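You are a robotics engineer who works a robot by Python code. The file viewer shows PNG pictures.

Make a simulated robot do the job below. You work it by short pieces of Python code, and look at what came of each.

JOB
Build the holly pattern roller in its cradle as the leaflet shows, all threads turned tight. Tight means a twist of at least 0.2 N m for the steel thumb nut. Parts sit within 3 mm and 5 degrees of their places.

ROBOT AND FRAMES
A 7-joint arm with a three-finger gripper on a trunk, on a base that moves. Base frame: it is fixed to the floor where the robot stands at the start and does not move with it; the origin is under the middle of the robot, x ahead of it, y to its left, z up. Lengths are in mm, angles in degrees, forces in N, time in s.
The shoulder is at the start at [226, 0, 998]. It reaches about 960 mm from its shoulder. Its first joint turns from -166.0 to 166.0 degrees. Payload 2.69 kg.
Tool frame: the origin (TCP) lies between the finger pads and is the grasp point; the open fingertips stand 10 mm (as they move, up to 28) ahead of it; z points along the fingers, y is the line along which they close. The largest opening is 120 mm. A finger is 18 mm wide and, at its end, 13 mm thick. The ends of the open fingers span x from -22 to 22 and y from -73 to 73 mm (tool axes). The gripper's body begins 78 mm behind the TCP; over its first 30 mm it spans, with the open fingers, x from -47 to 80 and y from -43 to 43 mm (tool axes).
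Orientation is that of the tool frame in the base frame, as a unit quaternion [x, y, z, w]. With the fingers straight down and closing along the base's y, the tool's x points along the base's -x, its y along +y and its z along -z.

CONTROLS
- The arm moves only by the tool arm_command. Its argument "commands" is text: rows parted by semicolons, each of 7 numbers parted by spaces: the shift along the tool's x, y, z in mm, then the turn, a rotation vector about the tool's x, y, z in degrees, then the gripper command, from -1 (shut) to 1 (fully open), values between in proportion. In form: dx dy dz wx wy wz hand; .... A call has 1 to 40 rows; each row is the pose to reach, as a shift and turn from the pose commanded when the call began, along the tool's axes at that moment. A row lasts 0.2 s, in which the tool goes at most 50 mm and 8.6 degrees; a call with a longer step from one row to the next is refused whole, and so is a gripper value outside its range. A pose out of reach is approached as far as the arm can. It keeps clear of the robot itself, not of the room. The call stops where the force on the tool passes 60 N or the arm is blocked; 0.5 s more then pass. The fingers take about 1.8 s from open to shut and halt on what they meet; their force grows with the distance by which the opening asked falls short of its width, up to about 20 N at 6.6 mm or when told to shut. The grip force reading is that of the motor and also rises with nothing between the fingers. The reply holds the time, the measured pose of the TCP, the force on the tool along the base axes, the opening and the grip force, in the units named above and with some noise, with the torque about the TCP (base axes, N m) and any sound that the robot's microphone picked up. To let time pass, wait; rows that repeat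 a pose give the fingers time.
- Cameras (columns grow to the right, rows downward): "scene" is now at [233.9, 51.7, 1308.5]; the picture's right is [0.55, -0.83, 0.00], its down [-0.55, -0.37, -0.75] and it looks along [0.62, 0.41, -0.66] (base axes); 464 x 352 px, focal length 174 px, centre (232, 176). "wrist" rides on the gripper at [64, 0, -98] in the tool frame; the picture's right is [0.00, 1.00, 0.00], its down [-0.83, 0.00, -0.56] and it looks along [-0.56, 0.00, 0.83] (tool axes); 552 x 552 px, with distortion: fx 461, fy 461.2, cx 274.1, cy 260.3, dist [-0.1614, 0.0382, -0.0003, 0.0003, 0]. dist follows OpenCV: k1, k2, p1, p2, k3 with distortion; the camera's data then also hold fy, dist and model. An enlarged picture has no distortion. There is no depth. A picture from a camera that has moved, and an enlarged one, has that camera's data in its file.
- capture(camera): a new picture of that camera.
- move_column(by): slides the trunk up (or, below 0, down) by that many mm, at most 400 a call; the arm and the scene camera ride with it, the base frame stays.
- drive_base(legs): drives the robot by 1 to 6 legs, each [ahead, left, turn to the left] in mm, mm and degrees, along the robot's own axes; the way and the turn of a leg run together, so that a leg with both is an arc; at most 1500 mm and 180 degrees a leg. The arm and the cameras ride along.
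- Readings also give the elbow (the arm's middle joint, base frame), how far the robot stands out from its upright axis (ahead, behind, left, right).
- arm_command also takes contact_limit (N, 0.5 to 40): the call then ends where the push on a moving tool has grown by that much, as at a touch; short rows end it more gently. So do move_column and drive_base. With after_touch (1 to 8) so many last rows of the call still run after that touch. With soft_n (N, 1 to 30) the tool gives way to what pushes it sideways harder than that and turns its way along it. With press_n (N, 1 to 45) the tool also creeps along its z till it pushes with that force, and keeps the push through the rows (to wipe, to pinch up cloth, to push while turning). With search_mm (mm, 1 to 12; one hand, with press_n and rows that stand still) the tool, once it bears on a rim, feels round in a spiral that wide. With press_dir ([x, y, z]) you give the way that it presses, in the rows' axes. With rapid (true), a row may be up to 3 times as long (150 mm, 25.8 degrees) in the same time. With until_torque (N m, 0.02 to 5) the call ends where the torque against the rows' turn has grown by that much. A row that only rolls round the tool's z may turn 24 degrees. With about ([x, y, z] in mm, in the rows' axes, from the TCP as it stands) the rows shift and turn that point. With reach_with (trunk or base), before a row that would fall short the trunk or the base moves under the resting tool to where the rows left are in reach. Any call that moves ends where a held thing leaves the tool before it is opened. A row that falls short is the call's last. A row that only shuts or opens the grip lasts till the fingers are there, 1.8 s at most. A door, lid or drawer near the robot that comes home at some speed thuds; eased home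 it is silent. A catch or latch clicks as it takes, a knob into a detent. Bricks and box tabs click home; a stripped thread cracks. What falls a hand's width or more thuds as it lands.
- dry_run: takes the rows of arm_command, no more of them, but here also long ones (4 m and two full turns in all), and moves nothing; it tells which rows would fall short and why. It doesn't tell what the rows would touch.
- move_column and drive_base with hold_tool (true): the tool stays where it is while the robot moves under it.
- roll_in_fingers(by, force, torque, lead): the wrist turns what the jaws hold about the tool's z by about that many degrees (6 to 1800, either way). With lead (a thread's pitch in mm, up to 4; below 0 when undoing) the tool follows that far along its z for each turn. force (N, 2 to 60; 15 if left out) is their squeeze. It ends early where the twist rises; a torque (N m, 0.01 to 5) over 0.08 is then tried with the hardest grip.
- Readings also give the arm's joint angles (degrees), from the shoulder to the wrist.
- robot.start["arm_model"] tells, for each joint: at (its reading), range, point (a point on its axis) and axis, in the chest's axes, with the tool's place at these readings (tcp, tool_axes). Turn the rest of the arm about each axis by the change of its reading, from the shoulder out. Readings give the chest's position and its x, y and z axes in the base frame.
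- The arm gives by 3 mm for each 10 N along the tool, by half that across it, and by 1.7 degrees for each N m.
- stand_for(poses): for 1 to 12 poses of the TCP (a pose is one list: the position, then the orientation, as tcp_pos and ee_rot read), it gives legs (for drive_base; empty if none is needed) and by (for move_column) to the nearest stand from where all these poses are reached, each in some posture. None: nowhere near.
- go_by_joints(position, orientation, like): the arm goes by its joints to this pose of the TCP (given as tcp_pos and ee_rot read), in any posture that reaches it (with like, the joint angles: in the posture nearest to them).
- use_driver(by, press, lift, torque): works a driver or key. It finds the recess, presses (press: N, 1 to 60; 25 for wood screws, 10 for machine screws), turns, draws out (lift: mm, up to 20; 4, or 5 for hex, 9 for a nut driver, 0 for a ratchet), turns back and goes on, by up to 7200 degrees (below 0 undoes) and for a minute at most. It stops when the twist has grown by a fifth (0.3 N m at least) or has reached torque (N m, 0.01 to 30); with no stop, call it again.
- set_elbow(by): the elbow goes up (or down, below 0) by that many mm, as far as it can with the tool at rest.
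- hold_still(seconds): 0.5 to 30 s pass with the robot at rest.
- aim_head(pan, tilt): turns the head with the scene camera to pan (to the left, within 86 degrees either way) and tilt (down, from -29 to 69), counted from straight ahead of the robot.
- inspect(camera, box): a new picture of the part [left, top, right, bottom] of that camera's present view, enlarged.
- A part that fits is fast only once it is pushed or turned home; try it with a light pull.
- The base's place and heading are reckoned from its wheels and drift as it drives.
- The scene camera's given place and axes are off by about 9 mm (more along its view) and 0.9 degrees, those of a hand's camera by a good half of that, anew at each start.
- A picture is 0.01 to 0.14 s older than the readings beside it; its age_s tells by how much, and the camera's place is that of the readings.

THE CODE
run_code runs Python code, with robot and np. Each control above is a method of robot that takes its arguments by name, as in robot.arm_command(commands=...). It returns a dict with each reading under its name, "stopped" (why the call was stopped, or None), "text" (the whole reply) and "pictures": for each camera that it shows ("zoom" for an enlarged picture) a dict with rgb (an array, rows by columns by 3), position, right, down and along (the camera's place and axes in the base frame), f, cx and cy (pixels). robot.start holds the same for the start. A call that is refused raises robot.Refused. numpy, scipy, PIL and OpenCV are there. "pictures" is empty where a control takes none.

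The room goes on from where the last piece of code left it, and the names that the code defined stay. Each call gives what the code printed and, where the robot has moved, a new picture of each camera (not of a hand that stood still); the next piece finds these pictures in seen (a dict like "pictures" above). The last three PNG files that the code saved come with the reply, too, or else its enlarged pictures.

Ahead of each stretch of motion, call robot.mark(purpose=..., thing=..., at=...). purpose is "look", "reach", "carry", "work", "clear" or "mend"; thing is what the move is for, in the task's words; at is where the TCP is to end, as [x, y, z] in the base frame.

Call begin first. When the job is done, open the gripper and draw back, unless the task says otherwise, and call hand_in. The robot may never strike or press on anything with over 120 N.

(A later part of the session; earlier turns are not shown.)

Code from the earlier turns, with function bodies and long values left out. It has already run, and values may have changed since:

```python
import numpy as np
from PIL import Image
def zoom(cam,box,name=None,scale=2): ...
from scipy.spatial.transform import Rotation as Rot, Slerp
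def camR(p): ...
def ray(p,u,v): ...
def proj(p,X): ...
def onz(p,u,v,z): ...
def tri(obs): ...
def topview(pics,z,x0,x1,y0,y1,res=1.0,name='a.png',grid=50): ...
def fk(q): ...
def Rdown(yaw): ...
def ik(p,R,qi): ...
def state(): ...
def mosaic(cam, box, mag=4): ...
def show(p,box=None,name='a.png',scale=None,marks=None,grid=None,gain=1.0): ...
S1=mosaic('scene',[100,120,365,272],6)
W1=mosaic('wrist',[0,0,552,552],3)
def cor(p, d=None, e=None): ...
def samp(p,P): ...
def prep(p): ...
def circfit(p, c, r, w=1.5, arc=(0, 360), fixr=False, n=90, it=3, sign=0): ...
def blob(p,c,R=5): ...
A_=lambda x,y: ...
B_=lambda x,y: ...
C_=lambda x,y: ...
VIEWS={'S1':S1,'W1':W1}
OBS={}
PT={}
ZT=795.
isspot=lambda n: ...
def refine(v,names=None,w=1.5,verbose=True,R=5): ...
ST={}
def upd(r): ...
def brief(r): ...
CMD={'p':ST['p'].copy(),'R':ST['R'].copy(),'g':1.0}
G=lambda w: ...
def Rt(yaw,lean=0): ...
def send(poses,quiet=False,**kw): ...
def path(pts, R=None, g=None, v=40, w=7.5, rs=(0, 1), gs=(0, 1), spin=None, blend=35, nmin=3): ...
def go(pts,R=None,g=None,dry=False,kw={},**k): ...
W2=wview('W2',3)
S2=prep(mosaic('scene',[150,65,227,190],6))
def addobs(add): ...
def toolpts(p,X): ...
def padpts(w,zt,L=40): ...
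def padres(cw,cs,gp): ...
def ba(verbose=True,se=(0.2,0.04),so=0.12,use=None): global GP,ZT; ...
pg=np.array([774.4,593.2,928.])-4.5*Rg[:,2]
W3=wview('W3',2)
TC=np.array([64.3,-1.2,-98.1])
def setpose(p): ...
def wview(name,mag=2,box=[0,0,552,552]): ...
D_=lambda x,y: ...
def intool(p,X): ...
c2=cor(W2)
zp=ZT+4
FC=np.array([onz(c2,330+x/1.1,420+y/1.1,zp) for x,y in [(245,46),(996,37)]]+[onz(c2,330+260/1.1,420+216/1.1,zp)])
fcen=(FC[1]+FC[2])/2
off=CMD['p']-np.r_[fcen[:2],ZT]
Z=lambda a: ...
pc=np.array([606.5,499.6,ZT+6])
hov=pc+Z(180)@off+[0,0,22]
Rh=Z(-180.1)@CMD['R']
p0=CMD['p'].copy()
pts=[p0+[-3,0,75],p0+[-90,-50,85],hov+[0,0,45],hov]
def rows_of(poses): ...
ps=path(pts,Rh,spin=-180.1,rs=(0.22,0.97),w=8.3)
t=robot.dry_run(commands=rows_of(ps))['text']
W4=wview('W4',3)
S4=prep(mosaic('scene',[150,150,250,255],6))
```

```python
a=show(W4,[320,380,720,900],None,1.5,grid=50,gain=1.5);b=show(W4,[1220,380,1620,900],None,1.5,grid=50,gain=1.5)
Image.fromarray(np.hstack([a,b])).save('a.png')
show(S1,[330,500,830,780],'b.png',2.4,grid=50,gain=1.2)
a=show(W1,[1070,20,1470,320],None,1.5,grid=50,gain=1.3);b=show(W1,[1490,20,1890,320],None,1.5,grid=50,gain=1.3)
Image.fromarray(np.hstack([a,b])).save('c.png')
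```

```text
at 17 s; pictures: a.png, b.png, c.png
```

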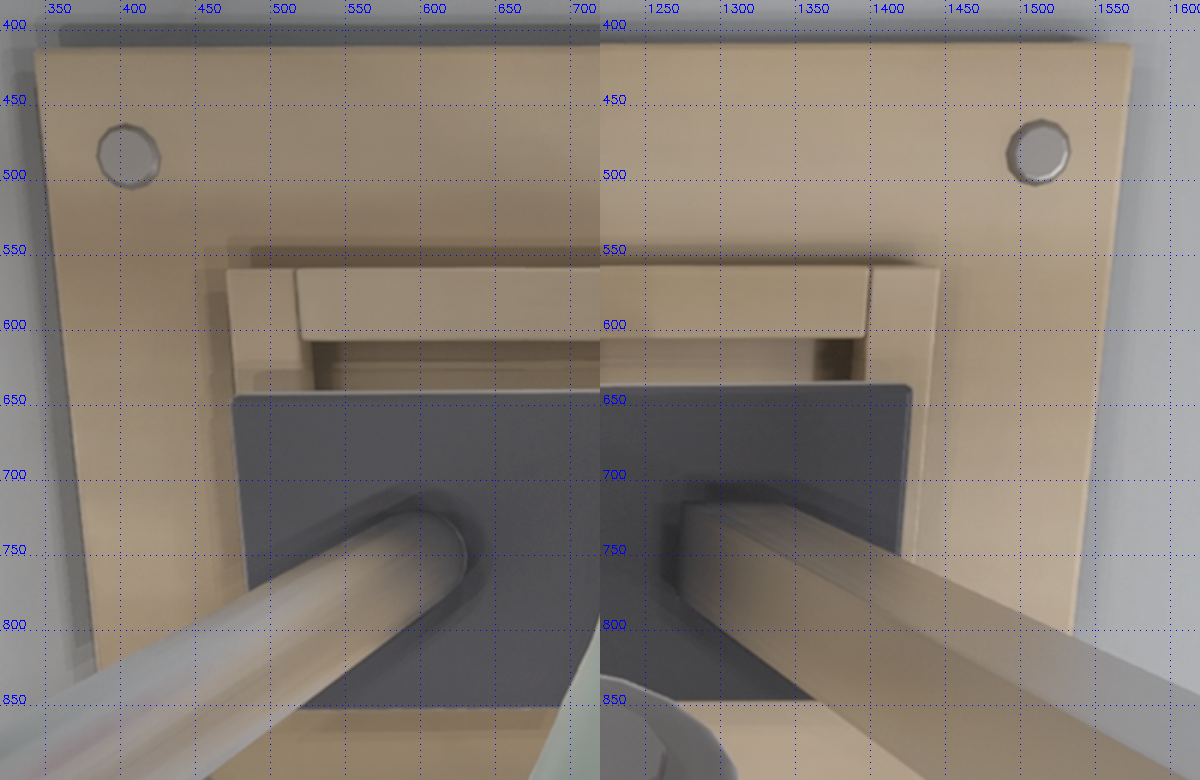

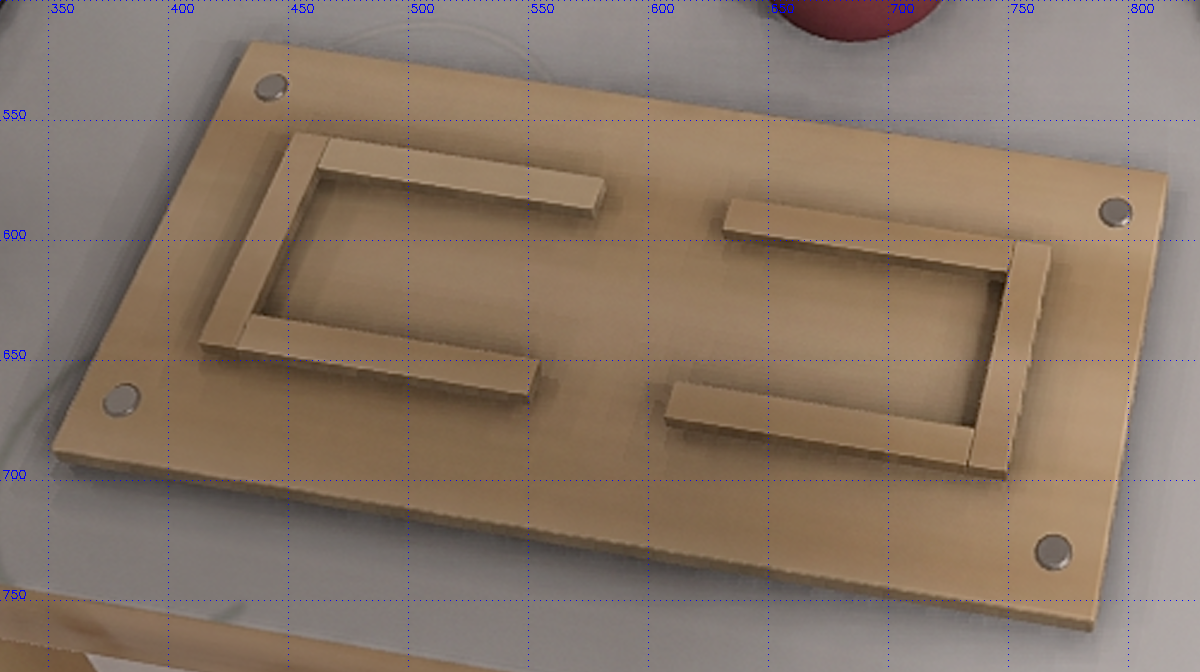

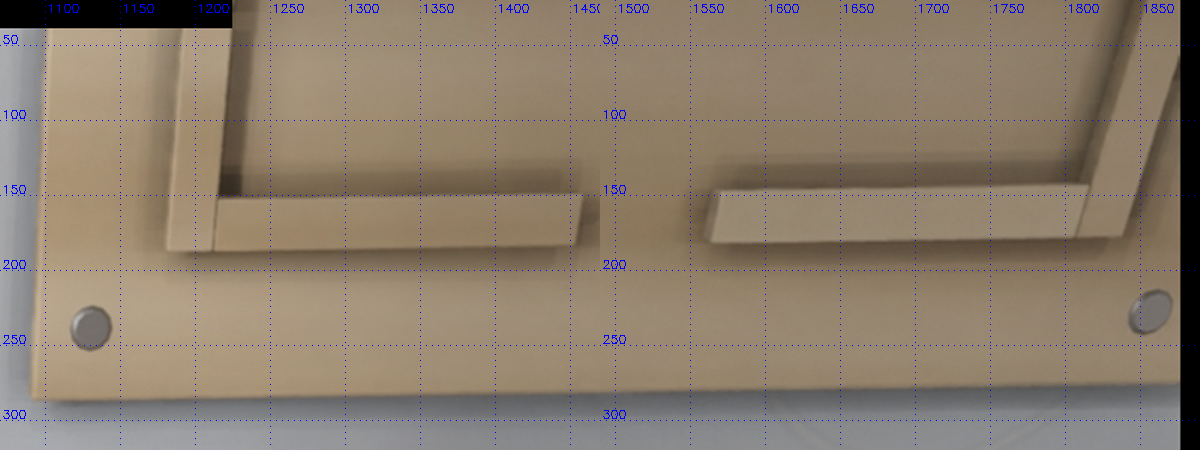

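```python
a4=lambda x,y:(320+x/1.5,380+y/1.5) if x<600 else (1220+(x-600)/1.5,380+y/1.5)
b1=lambda x,y:(330+x/2.4,500+y/2.4)
w1=lambda x,y:(1070+x/1.5,20+y/1.5) if x<600 else (1490+(x-600)/1.5,20+y/1.5)
E_=lambda x,y:(x/.65,y/.65)
addobs({'scrBL':{'W4':a4(128,156),'S1':b1(271,87),'W1':w1(1151,312)},'scrBR':{'W4':a4(1039,152),'S1':b1(1116,212),'W1':w1(91,328)},
'pkBL':{'W4':a4(301,340),'S1':b1(316,170),'W1':w1(1090,184)},'pkBR':{'W4':a4(866,337),'S1':b1(1007,272),'W1':w1(217,198)},
'oBL':{'W4':a4(226,269),'S1':b1(296,133),'W1':w1(1122,236)},'oBR':{'W4':a4(940,267),'S1':b1(1051,245),'W1':w1(165,251)},
'cBR':{'W4':a4(1134,43),'S1':b1(1168,174),'W1':w1(31,400)},'cBL':{'W4':a4(33,49),'S1':b1(252,42)},
'cFL':{'W4':E_(259,631),'S1':b1(53,449)},'cFR':{'W4':E_(984,629.5),'S1':b1(1095,621)},
's11':{'W4':E_(126,107)},'s15':{'W4':E_(1118,551),'S1':B_(103,914)},'s16':{'W4':E_(30,411),'S1':A_(375,705)}})
FR={n:PT.pop(n) for n in ['t1','t2','t3','fc1','fc2']};PT.update({'old_'+n:v for n,v in FR.items()})
for k in list(OBS):
    if k[1] in FR:OBS[(k[0],'old_'+k[1])]=OBS.pop(k)
for v in ('S1','W1','W2','W3','W4'):
    refine(v,[n for n in PT if isspot(n) and (v,n) in OBS and n not in('s7','s10','s12','s14')],verbose=False)
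ba(so=0.25,se=(0.9,0.15))
for n in ['pkBL','pkBR','oBL','oBR','cBL','cBR','cFL','cFR','scrBL','scrBR']:print(n,PT[n],round(PT[n][2]-ZT,1))
for v in ('W1','W2','W3','W4'):
    p=VIEWS[v];q=cor(p);q0=cor(p,None,np.zeros(6));Rr=camR(q).T@camR(q0);print(v,p['tcp'],q['position']+Rr@(p['tcp']-q0['position']))
```

```text
wrist [ 4.06 -7.5   0.5   0.29  0.34 -0.13] sd [0.31 0.48 0.63 0.16 0.12 0.11]
scene [ 3.16  0.24  9.65 -0.26 -0.56  0.42] ZT 820.12 1.44 GP [ 9.8  27.92 46.48  0.3   2.08 13.06  9.09] padrms 0.63
S1 43 med 0.22 e [ 0.04 -0.12 -0.28 -0.05  0.01  0.  ] [('redL', 0.6), ('green', 1.3), ('s11', 0.6), ('old_t3', 0.5), ('old_fc1', 0.5)]
W1 32 med 0.1 e [ 0.2   0.82  0.66  0.06 -0.06  0.04] [('redL', 0.5)]
W2 14 med 0.09 e [-0.02  0.17 -0.39  0.03  0.06  0.01] []
W3 11 med 0.07 e [-1.4   0.08  0.4   0.01  0.06  0.06] []
W4 11 med 0.05 e [-1.18  1.18  0.49  0.13  0.13 -0.08] []
pkBL [609.24 576.77 830.22] 10.1
pkBR [641.19 429.5  830.58] 10.5
oBL [615.35 586.13 830.52] 10.4
oBR [650.54 423.43 830.22] 10.1
cBL [634.51 612.54 824.9 ] 4.8
cBR [678.96 407.72 825.27] 5.1
cFL [537.44 590.98 826.31] 6.2
cFR [581.8  387.04 824.9 ] 4.8
scrBL [625.18 599.98 826.73] 6.6
scrBR [665.31 414.83 826.14] 6.0
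W1 [ 679.45  364.98 1128.89] [ 680.5   365.54 1128.87]
W2 [ 786.69  609.3  1029.03] [ 786.81  609.19 1029.48]
W3 [775.01 594.57 931.52] [775.52 593.13 931.15]
W4 [605.   501.67 960.71] [603.21 502.77 960.6 ]
at 17 s; pictures: none, as the robot has not moved
```

```python
def rebase(p,tcp):
    setpose(p);p['tcp']=np.array(tcp,float);p['pos_given']=p.get('pos_given',p['position']);p['position']=p['tcp']+p['R']@TC;return p
for v,t in dict(W1=(679.75,364.9,1128.7),W2=(786.3,609.4,1029.3),W3=(775.2,593.25,929.85),W4=(603.7,503.6,960.0)).items():rebase(VIEWS[v],t);VIEWS[v]['e']=np.zeros(6)
S2['tcp']=W2['tcp']
def wview(name,mag=2,box=[0,0,552,552]):
    p=rebase(prep(mosaic('wrist',box,mag)),ST['p']);p['w']=ST['w'];p['cmd']=CMD['p'].copy()
    if name:VIEWS[name]=p
    return p
def truetcp(p):
    q=cor(p);q0=cor(p,None,np.zeros(6));Rr=camR(q).T@camR(q0);return q['position']+Rr@(p['tcp']-q0['position']),Rr@p['R']
OBS.pop(('W1','green'))
ba(so=0.25,se=(0.6,0.12))
for v in ('W1','W2','W3','W4'):print(v,VIEWS[v]['tcp'],truetcp(VIEWS[v])[0])
c4=cor(W4);zp=ZT+4+truetcp(W4)[0][2]-truetcp(W3)[0][2]
A=onz(c4,*a4(231,396),zp);B=onz(c4,*a4(913,384),zp);Cn=onz(c4,*a4(320,709),zp);Dn=onz(c4,*a4(800,701),zp)
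ev=(PT['pkBL']-PT['pkBR']);ev[2]=0;Lp=np.linalg.norm(ev);ev/=Lp;eu=np.array([ev[1],-ev[0],0]);o=(PT['pkBL']+PT['pkBR'])/2
uvw=lambda X:np.array([(X-o)@eu,(X-o)@ev,X[2]-ZT])
print('pocket len',Lp,'dir',np.degrees(np.arctan2(ev[1],ev[0])))
for n,X in dict(A=A,B=B,C=Cn,D=Dn).items():print(n,uvw(X))
c1=cor(S1)
for n,x in dict(BL=(316,170),BR=(1007,272),FL=(251,313),FR=(974,428)).items():print(n,uvw(onz(c1,*b1(*x),o[2])))
for n in('cBL','cBR','cFL','cFR'):print(n,uvw(PT[n]))
```

```text
wrist [ 4.05 -7.54  0.38  0.33  0.32 -0.17] sd [0.28 0.45 0.62 0.14 0.11 0.1 ]
scene [ 3.67  1.2   8.24 -0.32 -0.51  0.38] ZT 818.56 1.18 GP [ 9.72 27.88 46.52  0.33  2.09 13.06  9.1 ] padrms 0.64
S1 43 med 0.19 e [ 0.06  0.01 -0.11 -0.01 -0.01  0.  ] [('redL', 0.7), ('s11', 0.6), ('old_t3', 0.5), ('old_fc1', 0.6)]
W1 31 med 0.1 e [ 0.14  0.18  0.37 -0.   -0.03  0.06] []
W2 14 med 0.12 e [-0.1   0.15  0.18  0.05  0.02 -0.01] []
W3 11 med 0.07 e [ 0.08  0.31 -0.49  0.02  0.01  0.03] []
W4 11 med 0.05 e [ 0.03  0.65  0.45  0.12  0.01 -0.1 ] []
W1 [ 679.75  364.9  1128.7 ] [ 680.06  365.17 1128.49]
W2 [ 786.3  609.4 1029.3] [ 786.62  609.32 1029.22]
W3 [775.2  593.25 929.85] [775.41 593.35 930.42]
W4 [603.7 503.6 960. ] [602.75 503.39 959.79]
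pocket len 151.31595839244133 dir 102.21485908251532
A [-4.56 76.31 33.37]
B [ -3.55 -73.63  33.37]
C [-38.29  69.46  33.37]
D [-37.5  -64.27  33.37]
BL [-0.25 75.65 10.14]
BR [  0.1  -75.33  10.14]
FL [-34.75  75.86  10.14]
FR [-35.13 -75.37  10.14]
cBL [ 32.35 105.24   4.87]
cBR [  32.43 -105.08    5.08]
cFL [-67.38 104.85   6.06]
cFR [ -67.35 -104.71    4.79]
at 17 s; pictures: none, as the robot has not moved
```

```python
EU,EV,EZ=eu.copy(),ev.copy(),np.array([0,0,1.]);O=o.copy()
robot.mark(purpose='carry',thing='roller frame',at=(CMD['p']+3.5*EU-1.35*EV-24.4*EZ).tolist())
r=go([CMD['p']+3.5*EU-1.35*EV-16*EZ],Z(-0.36)@CMD['R'],v=6)
W5=wview('W5',3,[40,80,510,300]);print(W5['cx'],W5['cy'],W4['cx'],W4['cy'])
addobs({n:{'W5':proj(cor(W5),PT[n])[0]} for n in []})
dx,dy=W5['cx']-W4['cx'],W5['cy']-W4['cy']
mk=proj(cor(W5),[PT[n] for n in('scrBL','scrBR','oBL','oBR','cBL','cBR','pkBL','pkBR')])
a=show(W5,[280+dx,380+dy,680+dx,900+dy],None,1.5,mk,gain=1.5);b=show(W5,[1260+dx,380+dy,1660+dx,900+dy],None,1.5,mk,gain=1.5)
Image.fromarray(np.hstack([a,b])).save('a.png')
zoom('scene',[160,195,237,254],'b.png',2.5);
```

```text
time=18.4 | tcp_pos=[609.0, 503.9, 944.4] | ee_rot=[0.98, 0.099, 0.172, -0.019] | wrist_force=[0.0, 0.0, -3.2] | ft_torque=[0.05, -0.01, -0.02] | grip_width=9.8 | grasp_force=20.3 | joint angles=[42.1, 110.3, -59.6, 142.5, -73.3, 95.9, 104.9] | chest position=[272.0, 277.2, 999.0] | stopped= None joints allow a turn about the tool's z of: [70.0, -280.0]
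753.6186300071107 585.5650628110926 940.4690979223285 879.1793756397133
at 18 s; pictures: scene, wrist, a.png, b.png
```

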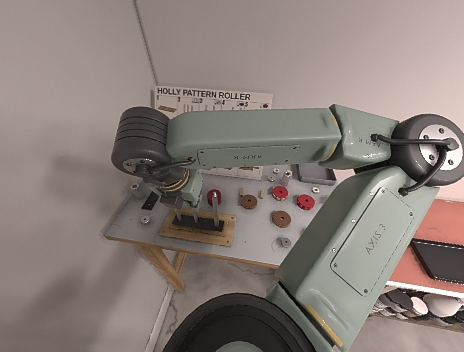

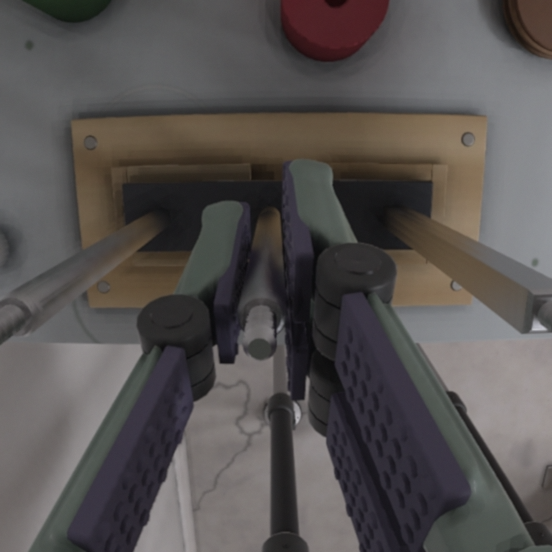

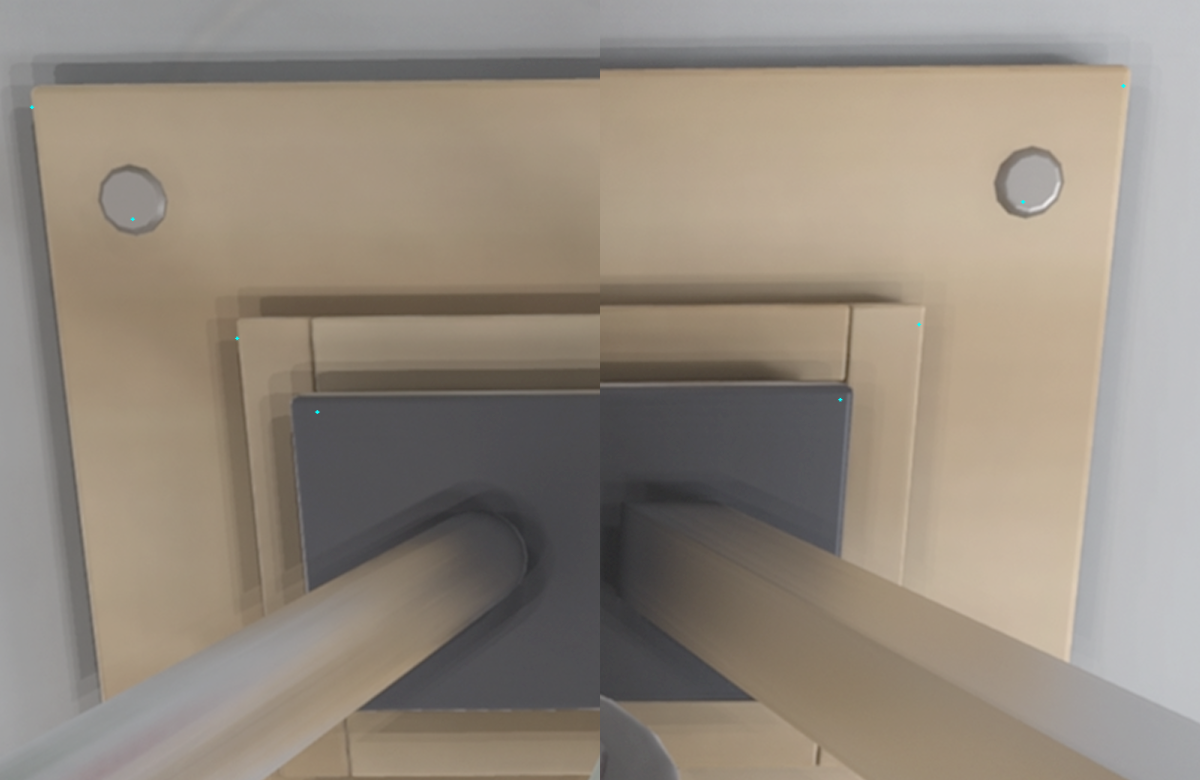

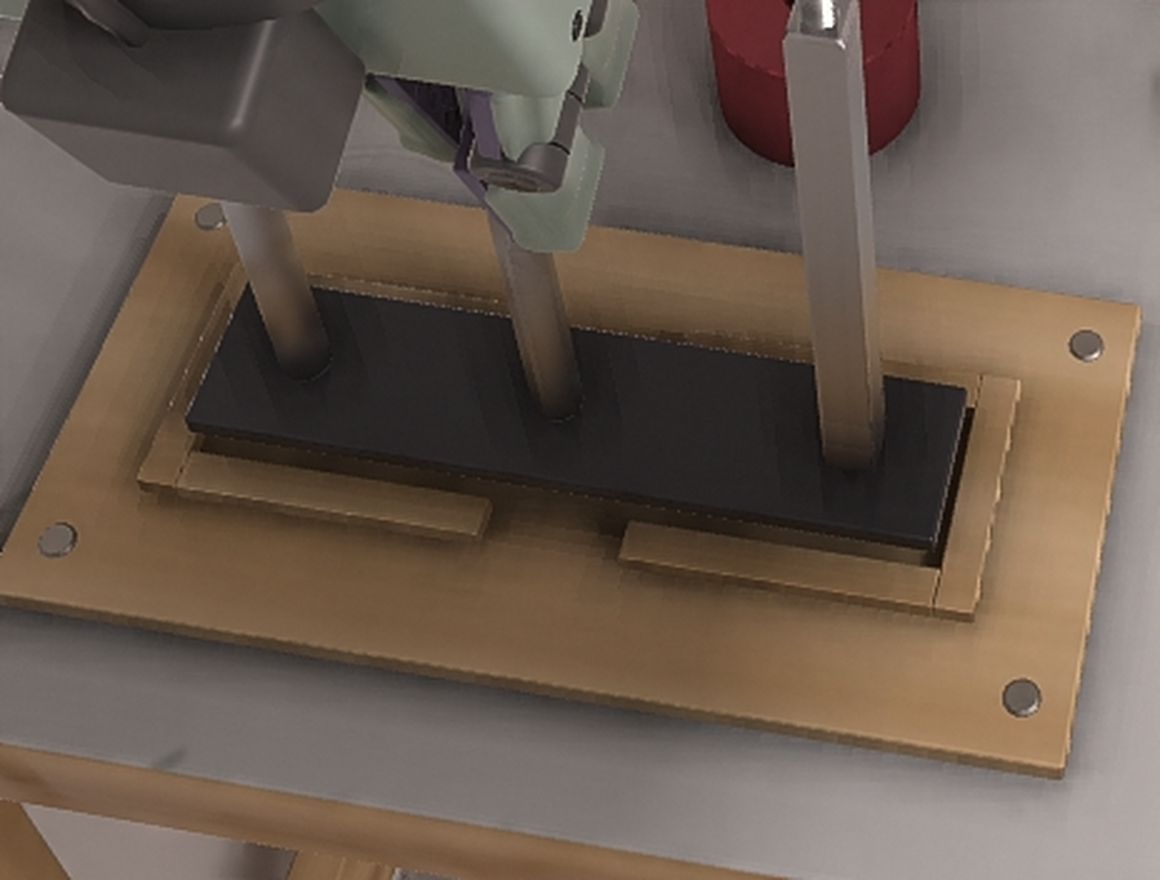

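```python
a5=lambda x,y:(int(280+dx)+x/1.5,int(380+dy)+y/1.5) if x<600 else (int(1260+dx)+(x-600)/1.5,int(380+dy)+y/1.5)
addobs({'scrBL':{'W5':a5(132.5,199)},'scrBR':{'W5':a5(1029.5,182)},'oBL':{'W5':a5(236,319)},'oBR':{'W5':a5(925,305)},'cBL':{'W5':a5(31,87)},'cBR':{'W5':a5(1131,66)}})
W1['cmd']=np.array([679.8,365.0,1128.7]);W2['cmd']=np.array([787,609,1030.]);W3['cmd']=pg.copy();W4['cmd']=hov.copy()
for v in ('W1','W2','W3','W4','W5'):
    p=VIEWS[v];p['read']=p.get('read',p['tcp'].copy());rebase(p,p['cmd']);p['e']=np.zeros(6)
S2['tcp']=W2['tcp']
ba(so=0.25,se=(0.6,0.12))
for v in ('W1','W2','W3','W4','W5'):p=VIEWS[v];t=truetcp(p)[0];print(v,'cmd-true',p['cmd']-t,'read-true',p['read']-t,'cam-true',p['pos_given']-p['R']@TC-t)
def frameuv():
    global EU,EV,O
    ev=(PT['oBL']-PT['oBR'])+(PT['cBL']-PT['cBR']);ev[2]=0;EV=ev/np.linalg.norm(ev);EU=np.array([EV[1],-EV[0],0]);O=(PT['pkBL']+PT['pkBR'])/2-17.5*EU;O[2]=ZT
frameuv()
uvw=lambda X:np.array([(X-O)@EU,(X-O)@EV,X[2]-O[2]])
xyz=lambda u,v,h:O+u*EU+v*EV+h*EZ
c5=cor(W5);zp=ZT+4+truetcp(W5)[0][2]-truetcp(W3)[0][2]
for n,x in dict(A=(292,397),B=(852,384),C=(400,711),D=(740,701)).items():print(n,uvw(onz(c5,*a5(*x),zp)))
for n in('pkBL','pkBR','oBL','oBR'):print(n,uvw(PT[n]))
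print(uvw(onz(c5,*a5(348,750),PT['pkBL'][2])),uvw(onz(c5,*a5(819,750),PT['pkBL'][2])),uvw(onz(c5,*a5(450,776),PT['pkBL'][2])))
```

```text
wrist [ 4.05 -7.63  0.43  0.3   0.32 -0.18] sd [0.28 0.44 0.61 0.13 0.11 0.1 ]
scene [ 4.24  1.16  8.7  -0.38 -0.49  0.34] ZT 819.91 1.11 GP [ 9.9  28.14 46.55  0.36  2.12 13.08  9.11] padrms 0.62
S1 43 med 0.22 e [ 0.01  0.   -0.11 -0.02  0.01  0.  ] [('redL', 0.7), ('old_t3', 0.5), ('old_fc1', 0.6)]
W1 31 med 0.12 e [ 0.1   0.36  0.23  0.06 -0.03  0.06] [('redL', 0.5)]
W2 14 med 0.11 e [ 0.06  0.14 -0.1   0.01  0.03 -0.03] []
W3 11 med 0.07 e [-0.34 -0.37  0.57 -0.01  0.03  0.02] []
W4 11 med 0.06 e [ 0.13  0.4   0.04  0.08 -0.02 -0.1 ] []
W5 6 med 0.02 e [-0.34 -0.07 -0.36 -0.03  0.06  0.04] []
W1 cmd-true [-0.49 -0.27 -0.09] read-true [-0.54 -0.37 -0.09] cam-true [-0.83 -0.29  0.1 ]
W2 cmd-true [-0.11 -0.03 -0.14] read-true [-0.81  0.37 -0.84] cam-true [-0.42  0.27 -1.11]
W3 cmd-true [0.15 0.44 0.65] read-true [-0.55  0.17 -1.73] cam-true [-0.74  1.49 -0.06]
W4 cmd-true [ 0.49  0.28 -0.1 ] read-true [ 0.98  0.46 -0.33] cam-true [ 2.28 -1.46  0.38]
W5 cmd-true [-0.11 -0.49 -0.32] read-true [ 1.97  0.57 -0.15] cam-true [-0.31 -1.51 -0.59]
A [17.63 75.76 16.96]
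B [ 17.66 -73.81  16.96]
C [-16.27  67.07  16.96]
D [-16.14 -64.31  16.96]
pkBL [17.51 75.41 10.  ]
pkBR [ 17.49 -75.41  10.22]
oBL [25.45 83.26 10.34]
oBR [ 25.36 -83.34   9.86]
[-22.34  75.43  10.  ] [-23.45 -75.57  10.  ] [-25.46  64.11  10.  ]
at 18 s; pictures: none, as the robot has not moved
```

```python
p0=CMD['p']-0.7*EU-0.95*EV;Rr=CMD['R'].copy()
robot.mark(purpose='carry',thing='roller frame',at=(p0-8*EZ).tolist())
r=send([(p0-d*EZ,Rr,-1) for d in (1,2.5,4,5.5,7,8,9,10,11)],contact_limit=5)
print(p0,ST['p']-p0)
zoom('scene',[160,195,237,254],'b.png',2.5);zoom('wrist',[60,100,510,330],'a.png',2);
```

```text
time=20.1 | tcp_pos=[606.5, 501.6, 939.5] | ee_rot=[0.98, 0.101, 0.173, -0.017] | wrist_force=[-0.3, 0.6, -1.5] | ft_torque=[-0.11, 0.07, 0.01] | grip_width=9.8 | grasp_force=19.7 | joint angles=[42.2, 110.4, -60.2, 143.1, -73.6, 95.6, 105.3] | chest position=[271.9, 277.1, 998.9] | stopped= stopped in row 6: the force on the tool changed by as much as was asked; the commanded pose now lies on the row's line, as far along as the tool got joints allow a turn about the tool's z of: [70.0, -280.0] stopped in row 6: the force on the tool changed by as much as was asked; the commanded pose now lies on the row's line, as far along as the tool got
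[606.43 501.76 944.23] [ 0.07 -0.16 -4.73]
at 20 s; pictures: scene, wrist, b.png, a.png
```

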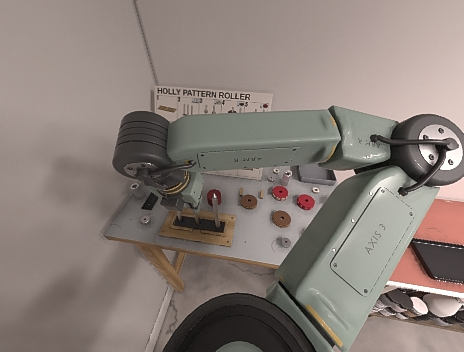

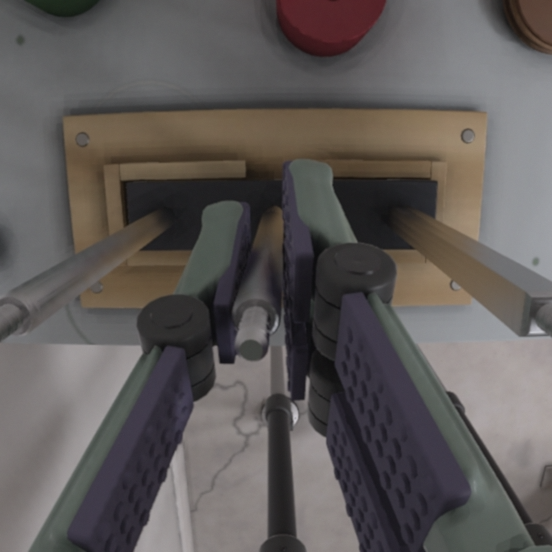

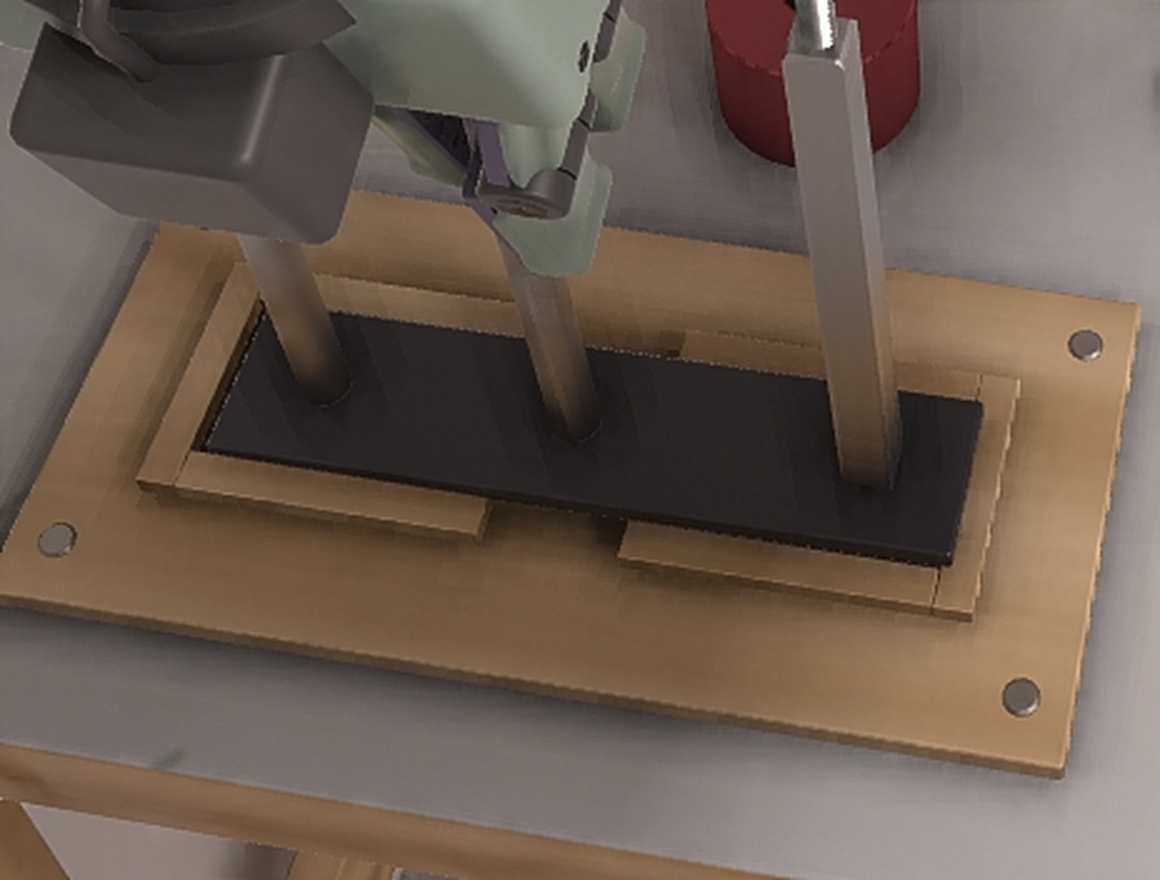

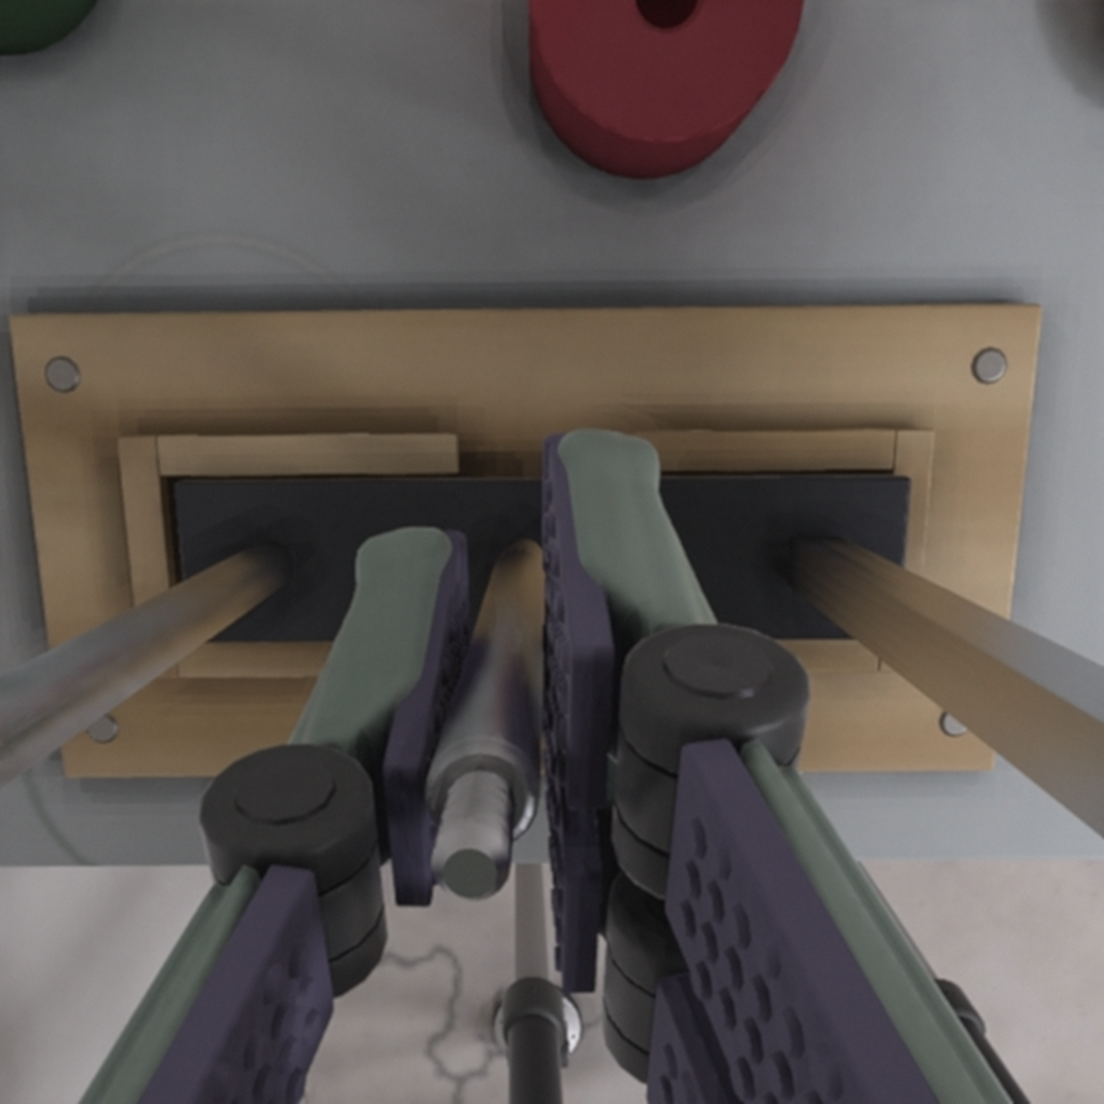

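```python
CMD['p']=np.r_[p0[:2],939.5];CMD['R']=Rr.copy()
def send(poses,quiet=False,**kw):
    p_0=CMD['p'].copy();R_0=CMD['R'].copy()
    r=robot.arm_command(commands=rows_of(poses),**kw);upd(r)
    import re
    m=re.search(r'stopped in row (\d+)',r['stopped'] or '')
    if m and "row's line" in r['stopped'] and 'after_touch' not in kw:
        k=int(m.group(1))-1;b=np.array(poses[k][0],float);a=p_0 if k==0 else np.array(poses[k-1][0],float);d=b-a;n=np.linalg.norm(d)
        CMD.update(p=a+d/n*((ST['p']-a)@d/n) if n>1e-6 else b,R=poses[k][1].copy(),g=poses[k][2])
    elif r['stopped'] or any(k in kw for k in('press_n','soft_n')):
        CMD.update(p=ST['p'].copy(),R=ST['R'].copy(),g=poses[-1][2])
    else: CMD.update(p=np.array(poses[-1][0],float),R=poses[-1][1].copy(),g=poses[-1][2])
    if not quiet: brief(r)
    return r
def brief(r):
    keys=['time','tcp_pos','wrist_force','mean force','ft_torque','grip_width','grasp_force','joint angles']
    known=keys+['ee_rot','chest position','elbow','trunk travel left (down, up)','robot x, y, heading','stands out','chest axes','head pan, tilt',"joints allow a turn about the tool's z of"]
    extra=[l for l in r['text'].split('\n') if l.split(':')[0] not in known]
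    print(' | '.join(f"{k}={r[k]}" for k in keys if k in r),'| chest z',r['chest position'][2],*extra)
p1=CMD['p']+2.2*EV
robot.mark(purpose='mend',thing='roller frame',at=(p1-4*EZ).tolist())
r=send([(CMD['p']+1.0*EV+0.4*EZ,Rr,-1),(p1+0.5*EZ,Rr,-1),(p1,Rr,-1)]+[(p1-d*EZ,Rr,-1) for d in (1,2,3,4,5,6)],contact_limit=6)
zoom('scene',[160,195,237,254],'b.png',2.5);zoom('wrist',[60,100,510,330],'a.png',2);
```

```text
time=22.1 | tcp_pos=[605.0, 502.2, 939.2] | wrist_force=[0.3, -0.5, -1.8] | ft_torque=[-0.1, -0.04, 0.04] | grip_width=9.8 | grasp_force=19.8 | joint angles=[41.7, 110.7, -60.5, 143.0, -73.7, 95.5, 105.5] | chest z 998.9 stopped in row 7: the force on the tool changed by as much as was asked; the commanded pose now lies on the row's line, as far along as the tool got
at 22 s; pictures: scene, wrist, b.png, a.png
```

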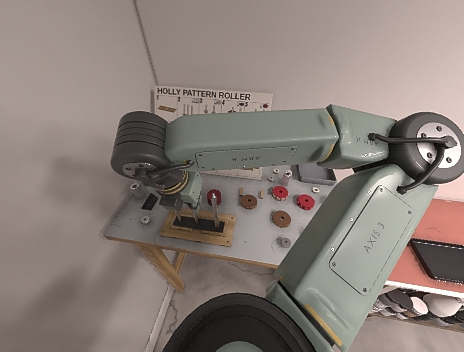

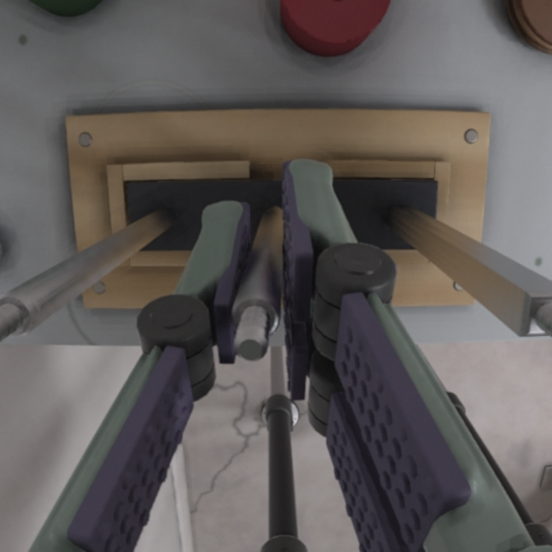

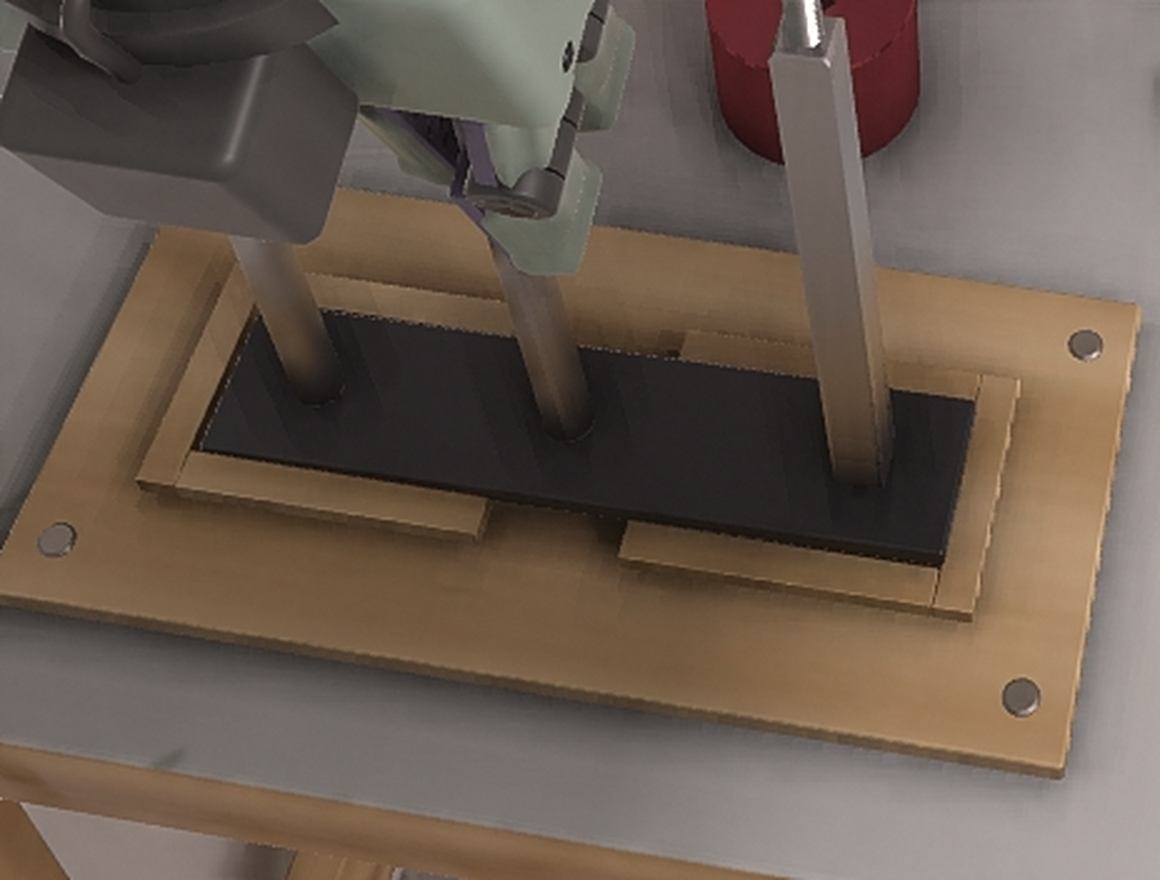

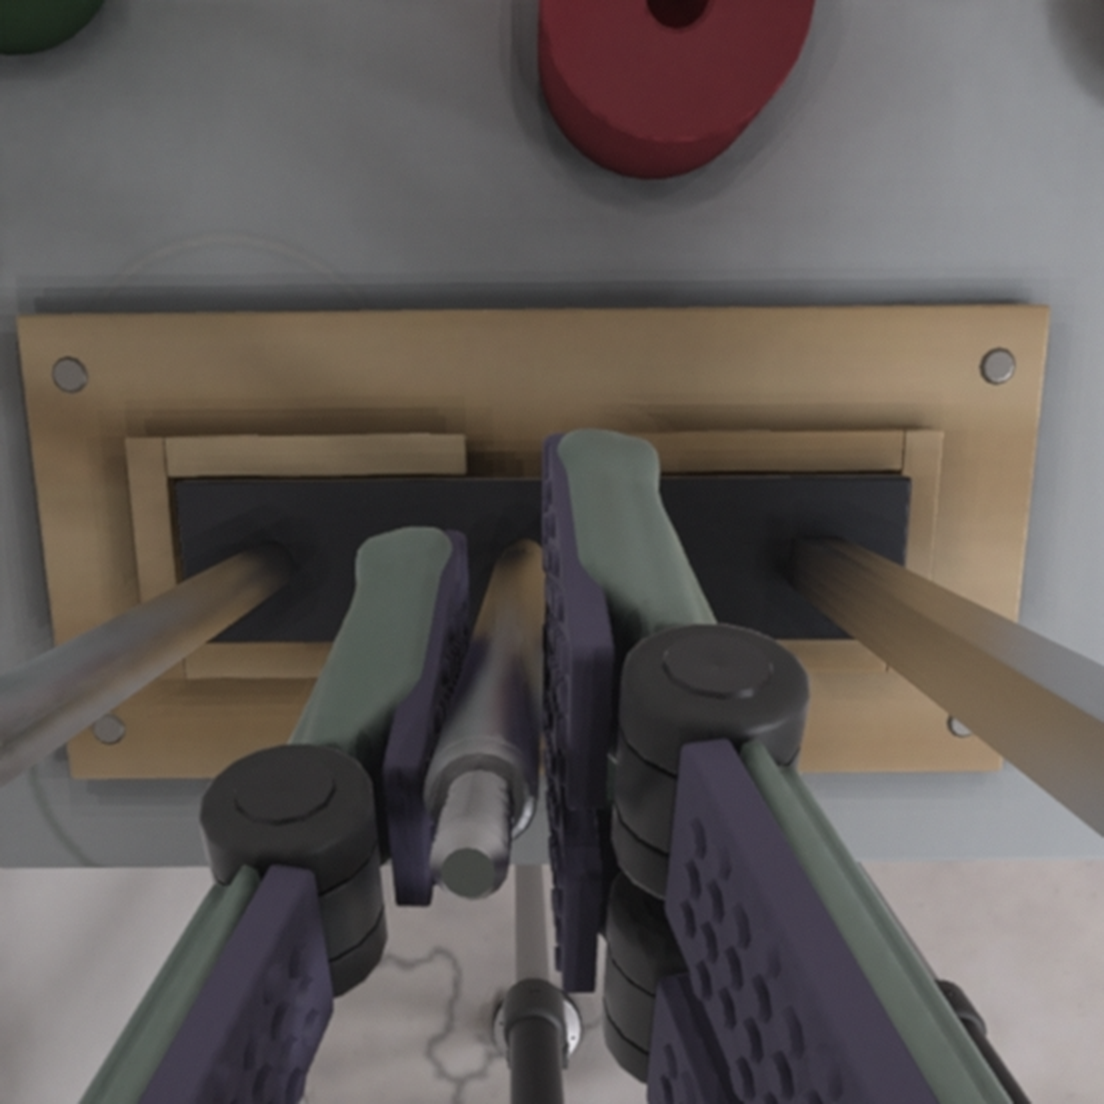

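```python
p1=CMD['p']+1.6*EV+0.2*EU
robot.mark(purpose='mend',thing='roller frame',at=(p1-4*EZ).tolist())
r=send([(CMD['p']+0.8*EV+0.2*EZ,Rr,-1),(p1+0.2*EZ,Rr,-1),(p1,Rr,-1)]+[(p1-d*EZ,Rr,-1) for d in (1,2,3,4,5,6)],contact_limit=6)
zoom('scene',[160,195,237,254],'b.png',2.5);zoom('wrist',[60,100,510,330],'a.png',2);
```

```text
time=24.3 | tcp_pos=[606.7, 504.1, 938.0] | wrist_force=[0.5, -3.2, -1.1] | ft_torque=[-0.09, 0.01, 0.0] | grip_width=9.8 | grasp_force=19.6 | joint angles=[41.7, 110.7, -61.0, 143.1, -74.1, 95.2, 105.6] | chest z 998.9 stopped in row 9: the force on the tool changed by as much as was asked; the commanded pose now lies on the row's line, as far along as the tool got
at 24 s; pictures: scene, wrist, b.png, a.png
```

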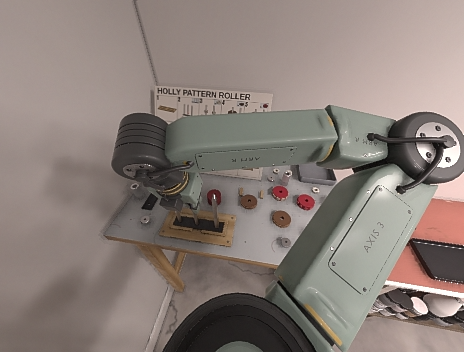

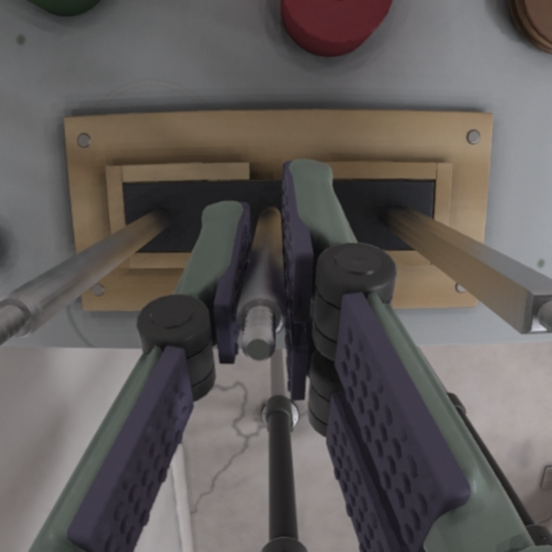

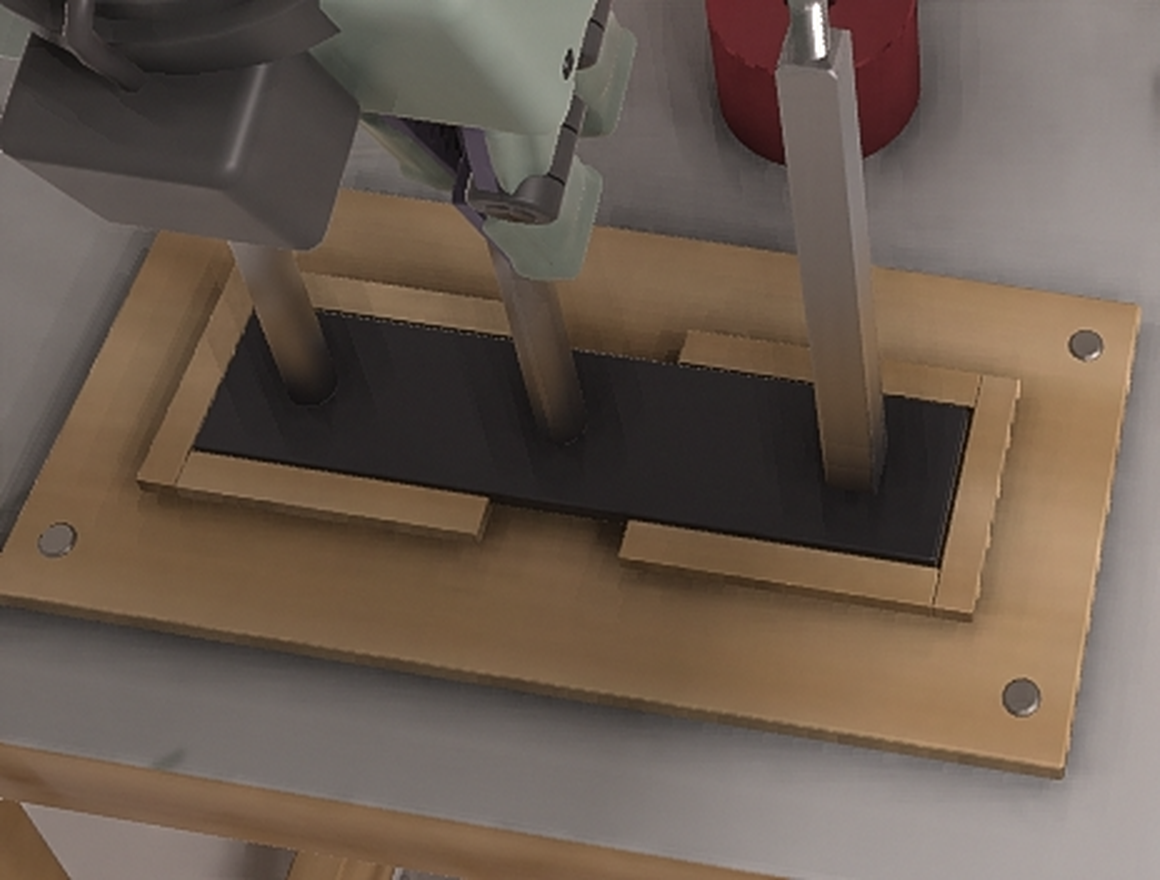

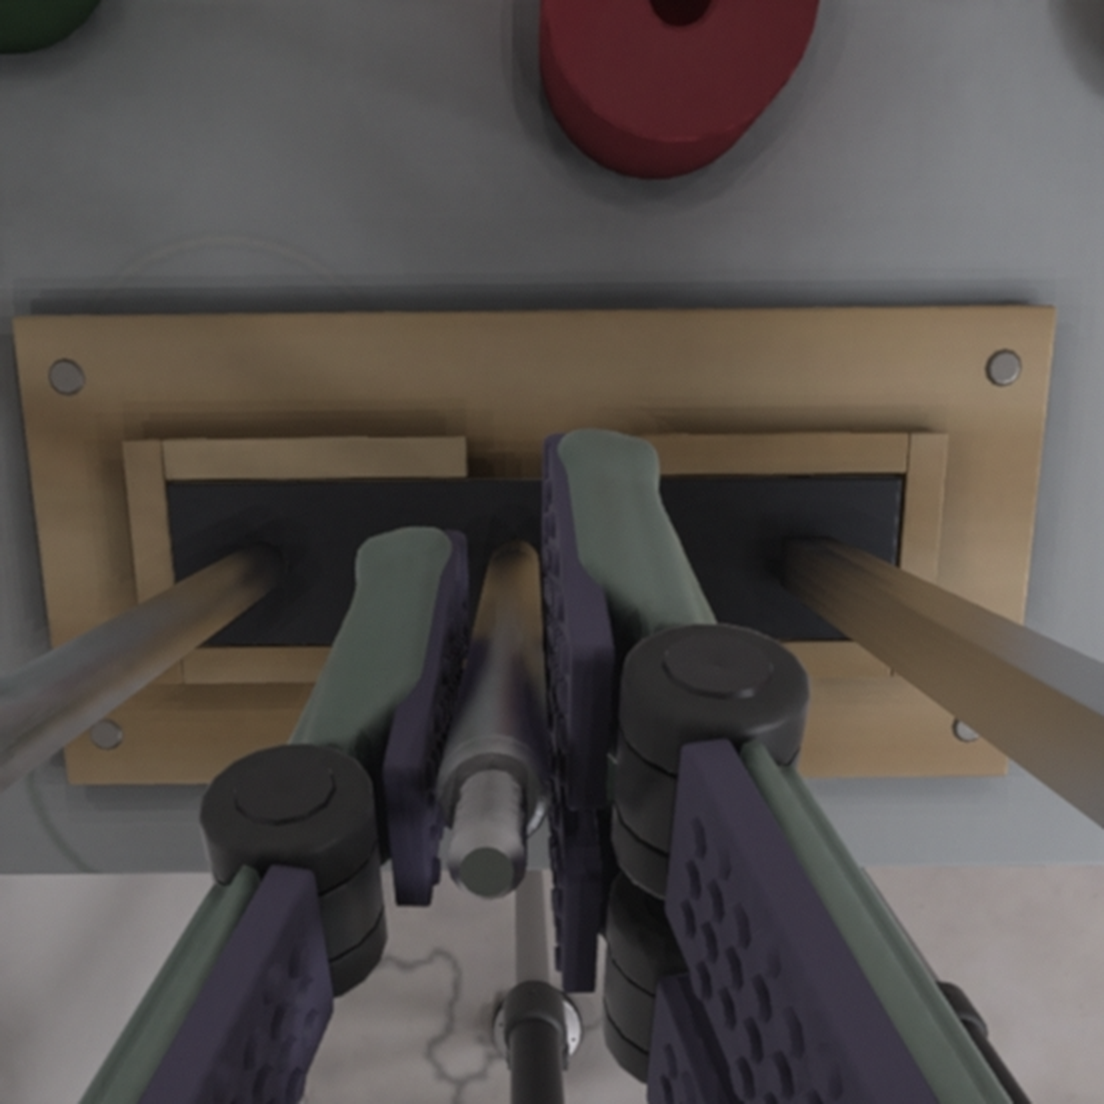

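```python
p1=CMD['p']-1.0*EV
top=p1+np.array([0,0,95.])
robot.mark(purpose='clear',thing='roller frame',at=top.tolist())
ps=[(p1,Rr,G(20)),(p1,Rr,G(32)),(p1+2*EZ,Rr,G(32))]
CMD0=dict(CMD);CMD.update(p=p1+2*EZ,g=G(32));ps+=path([top],v=25);CMD.update(CMD0)
r=send(ps)
W6=wview('W6',3);show(W6,[150,150,1750,950],'a.png',0.75,marks=proj(cor(W6),[PT[n] for n in('scrBL','scrBR','oBL','oBR','cBL','cBR','pkBL','pkBR')]),gain=1.3)
S6=prep(mosaic('scene',[150,170,250,255],6));show(S6,None,'b.png',1.8)
```

```text
time=26.7 | tcp_pos=[605.8, 504.6, 1032.7] | wrist_force=[0.7, 0.4, -0.1] | ft_torque=[0.01, 0.0, 0.0] | grip_width=31.2 | grasp_force=0.0 | joint angles=[42.2, 115.1, -48.5, 132.4, -63.3, 103.0, 99.8] | chest z 998.5
at 27 s; pictures: scene, wrist, a.png, b.png
```

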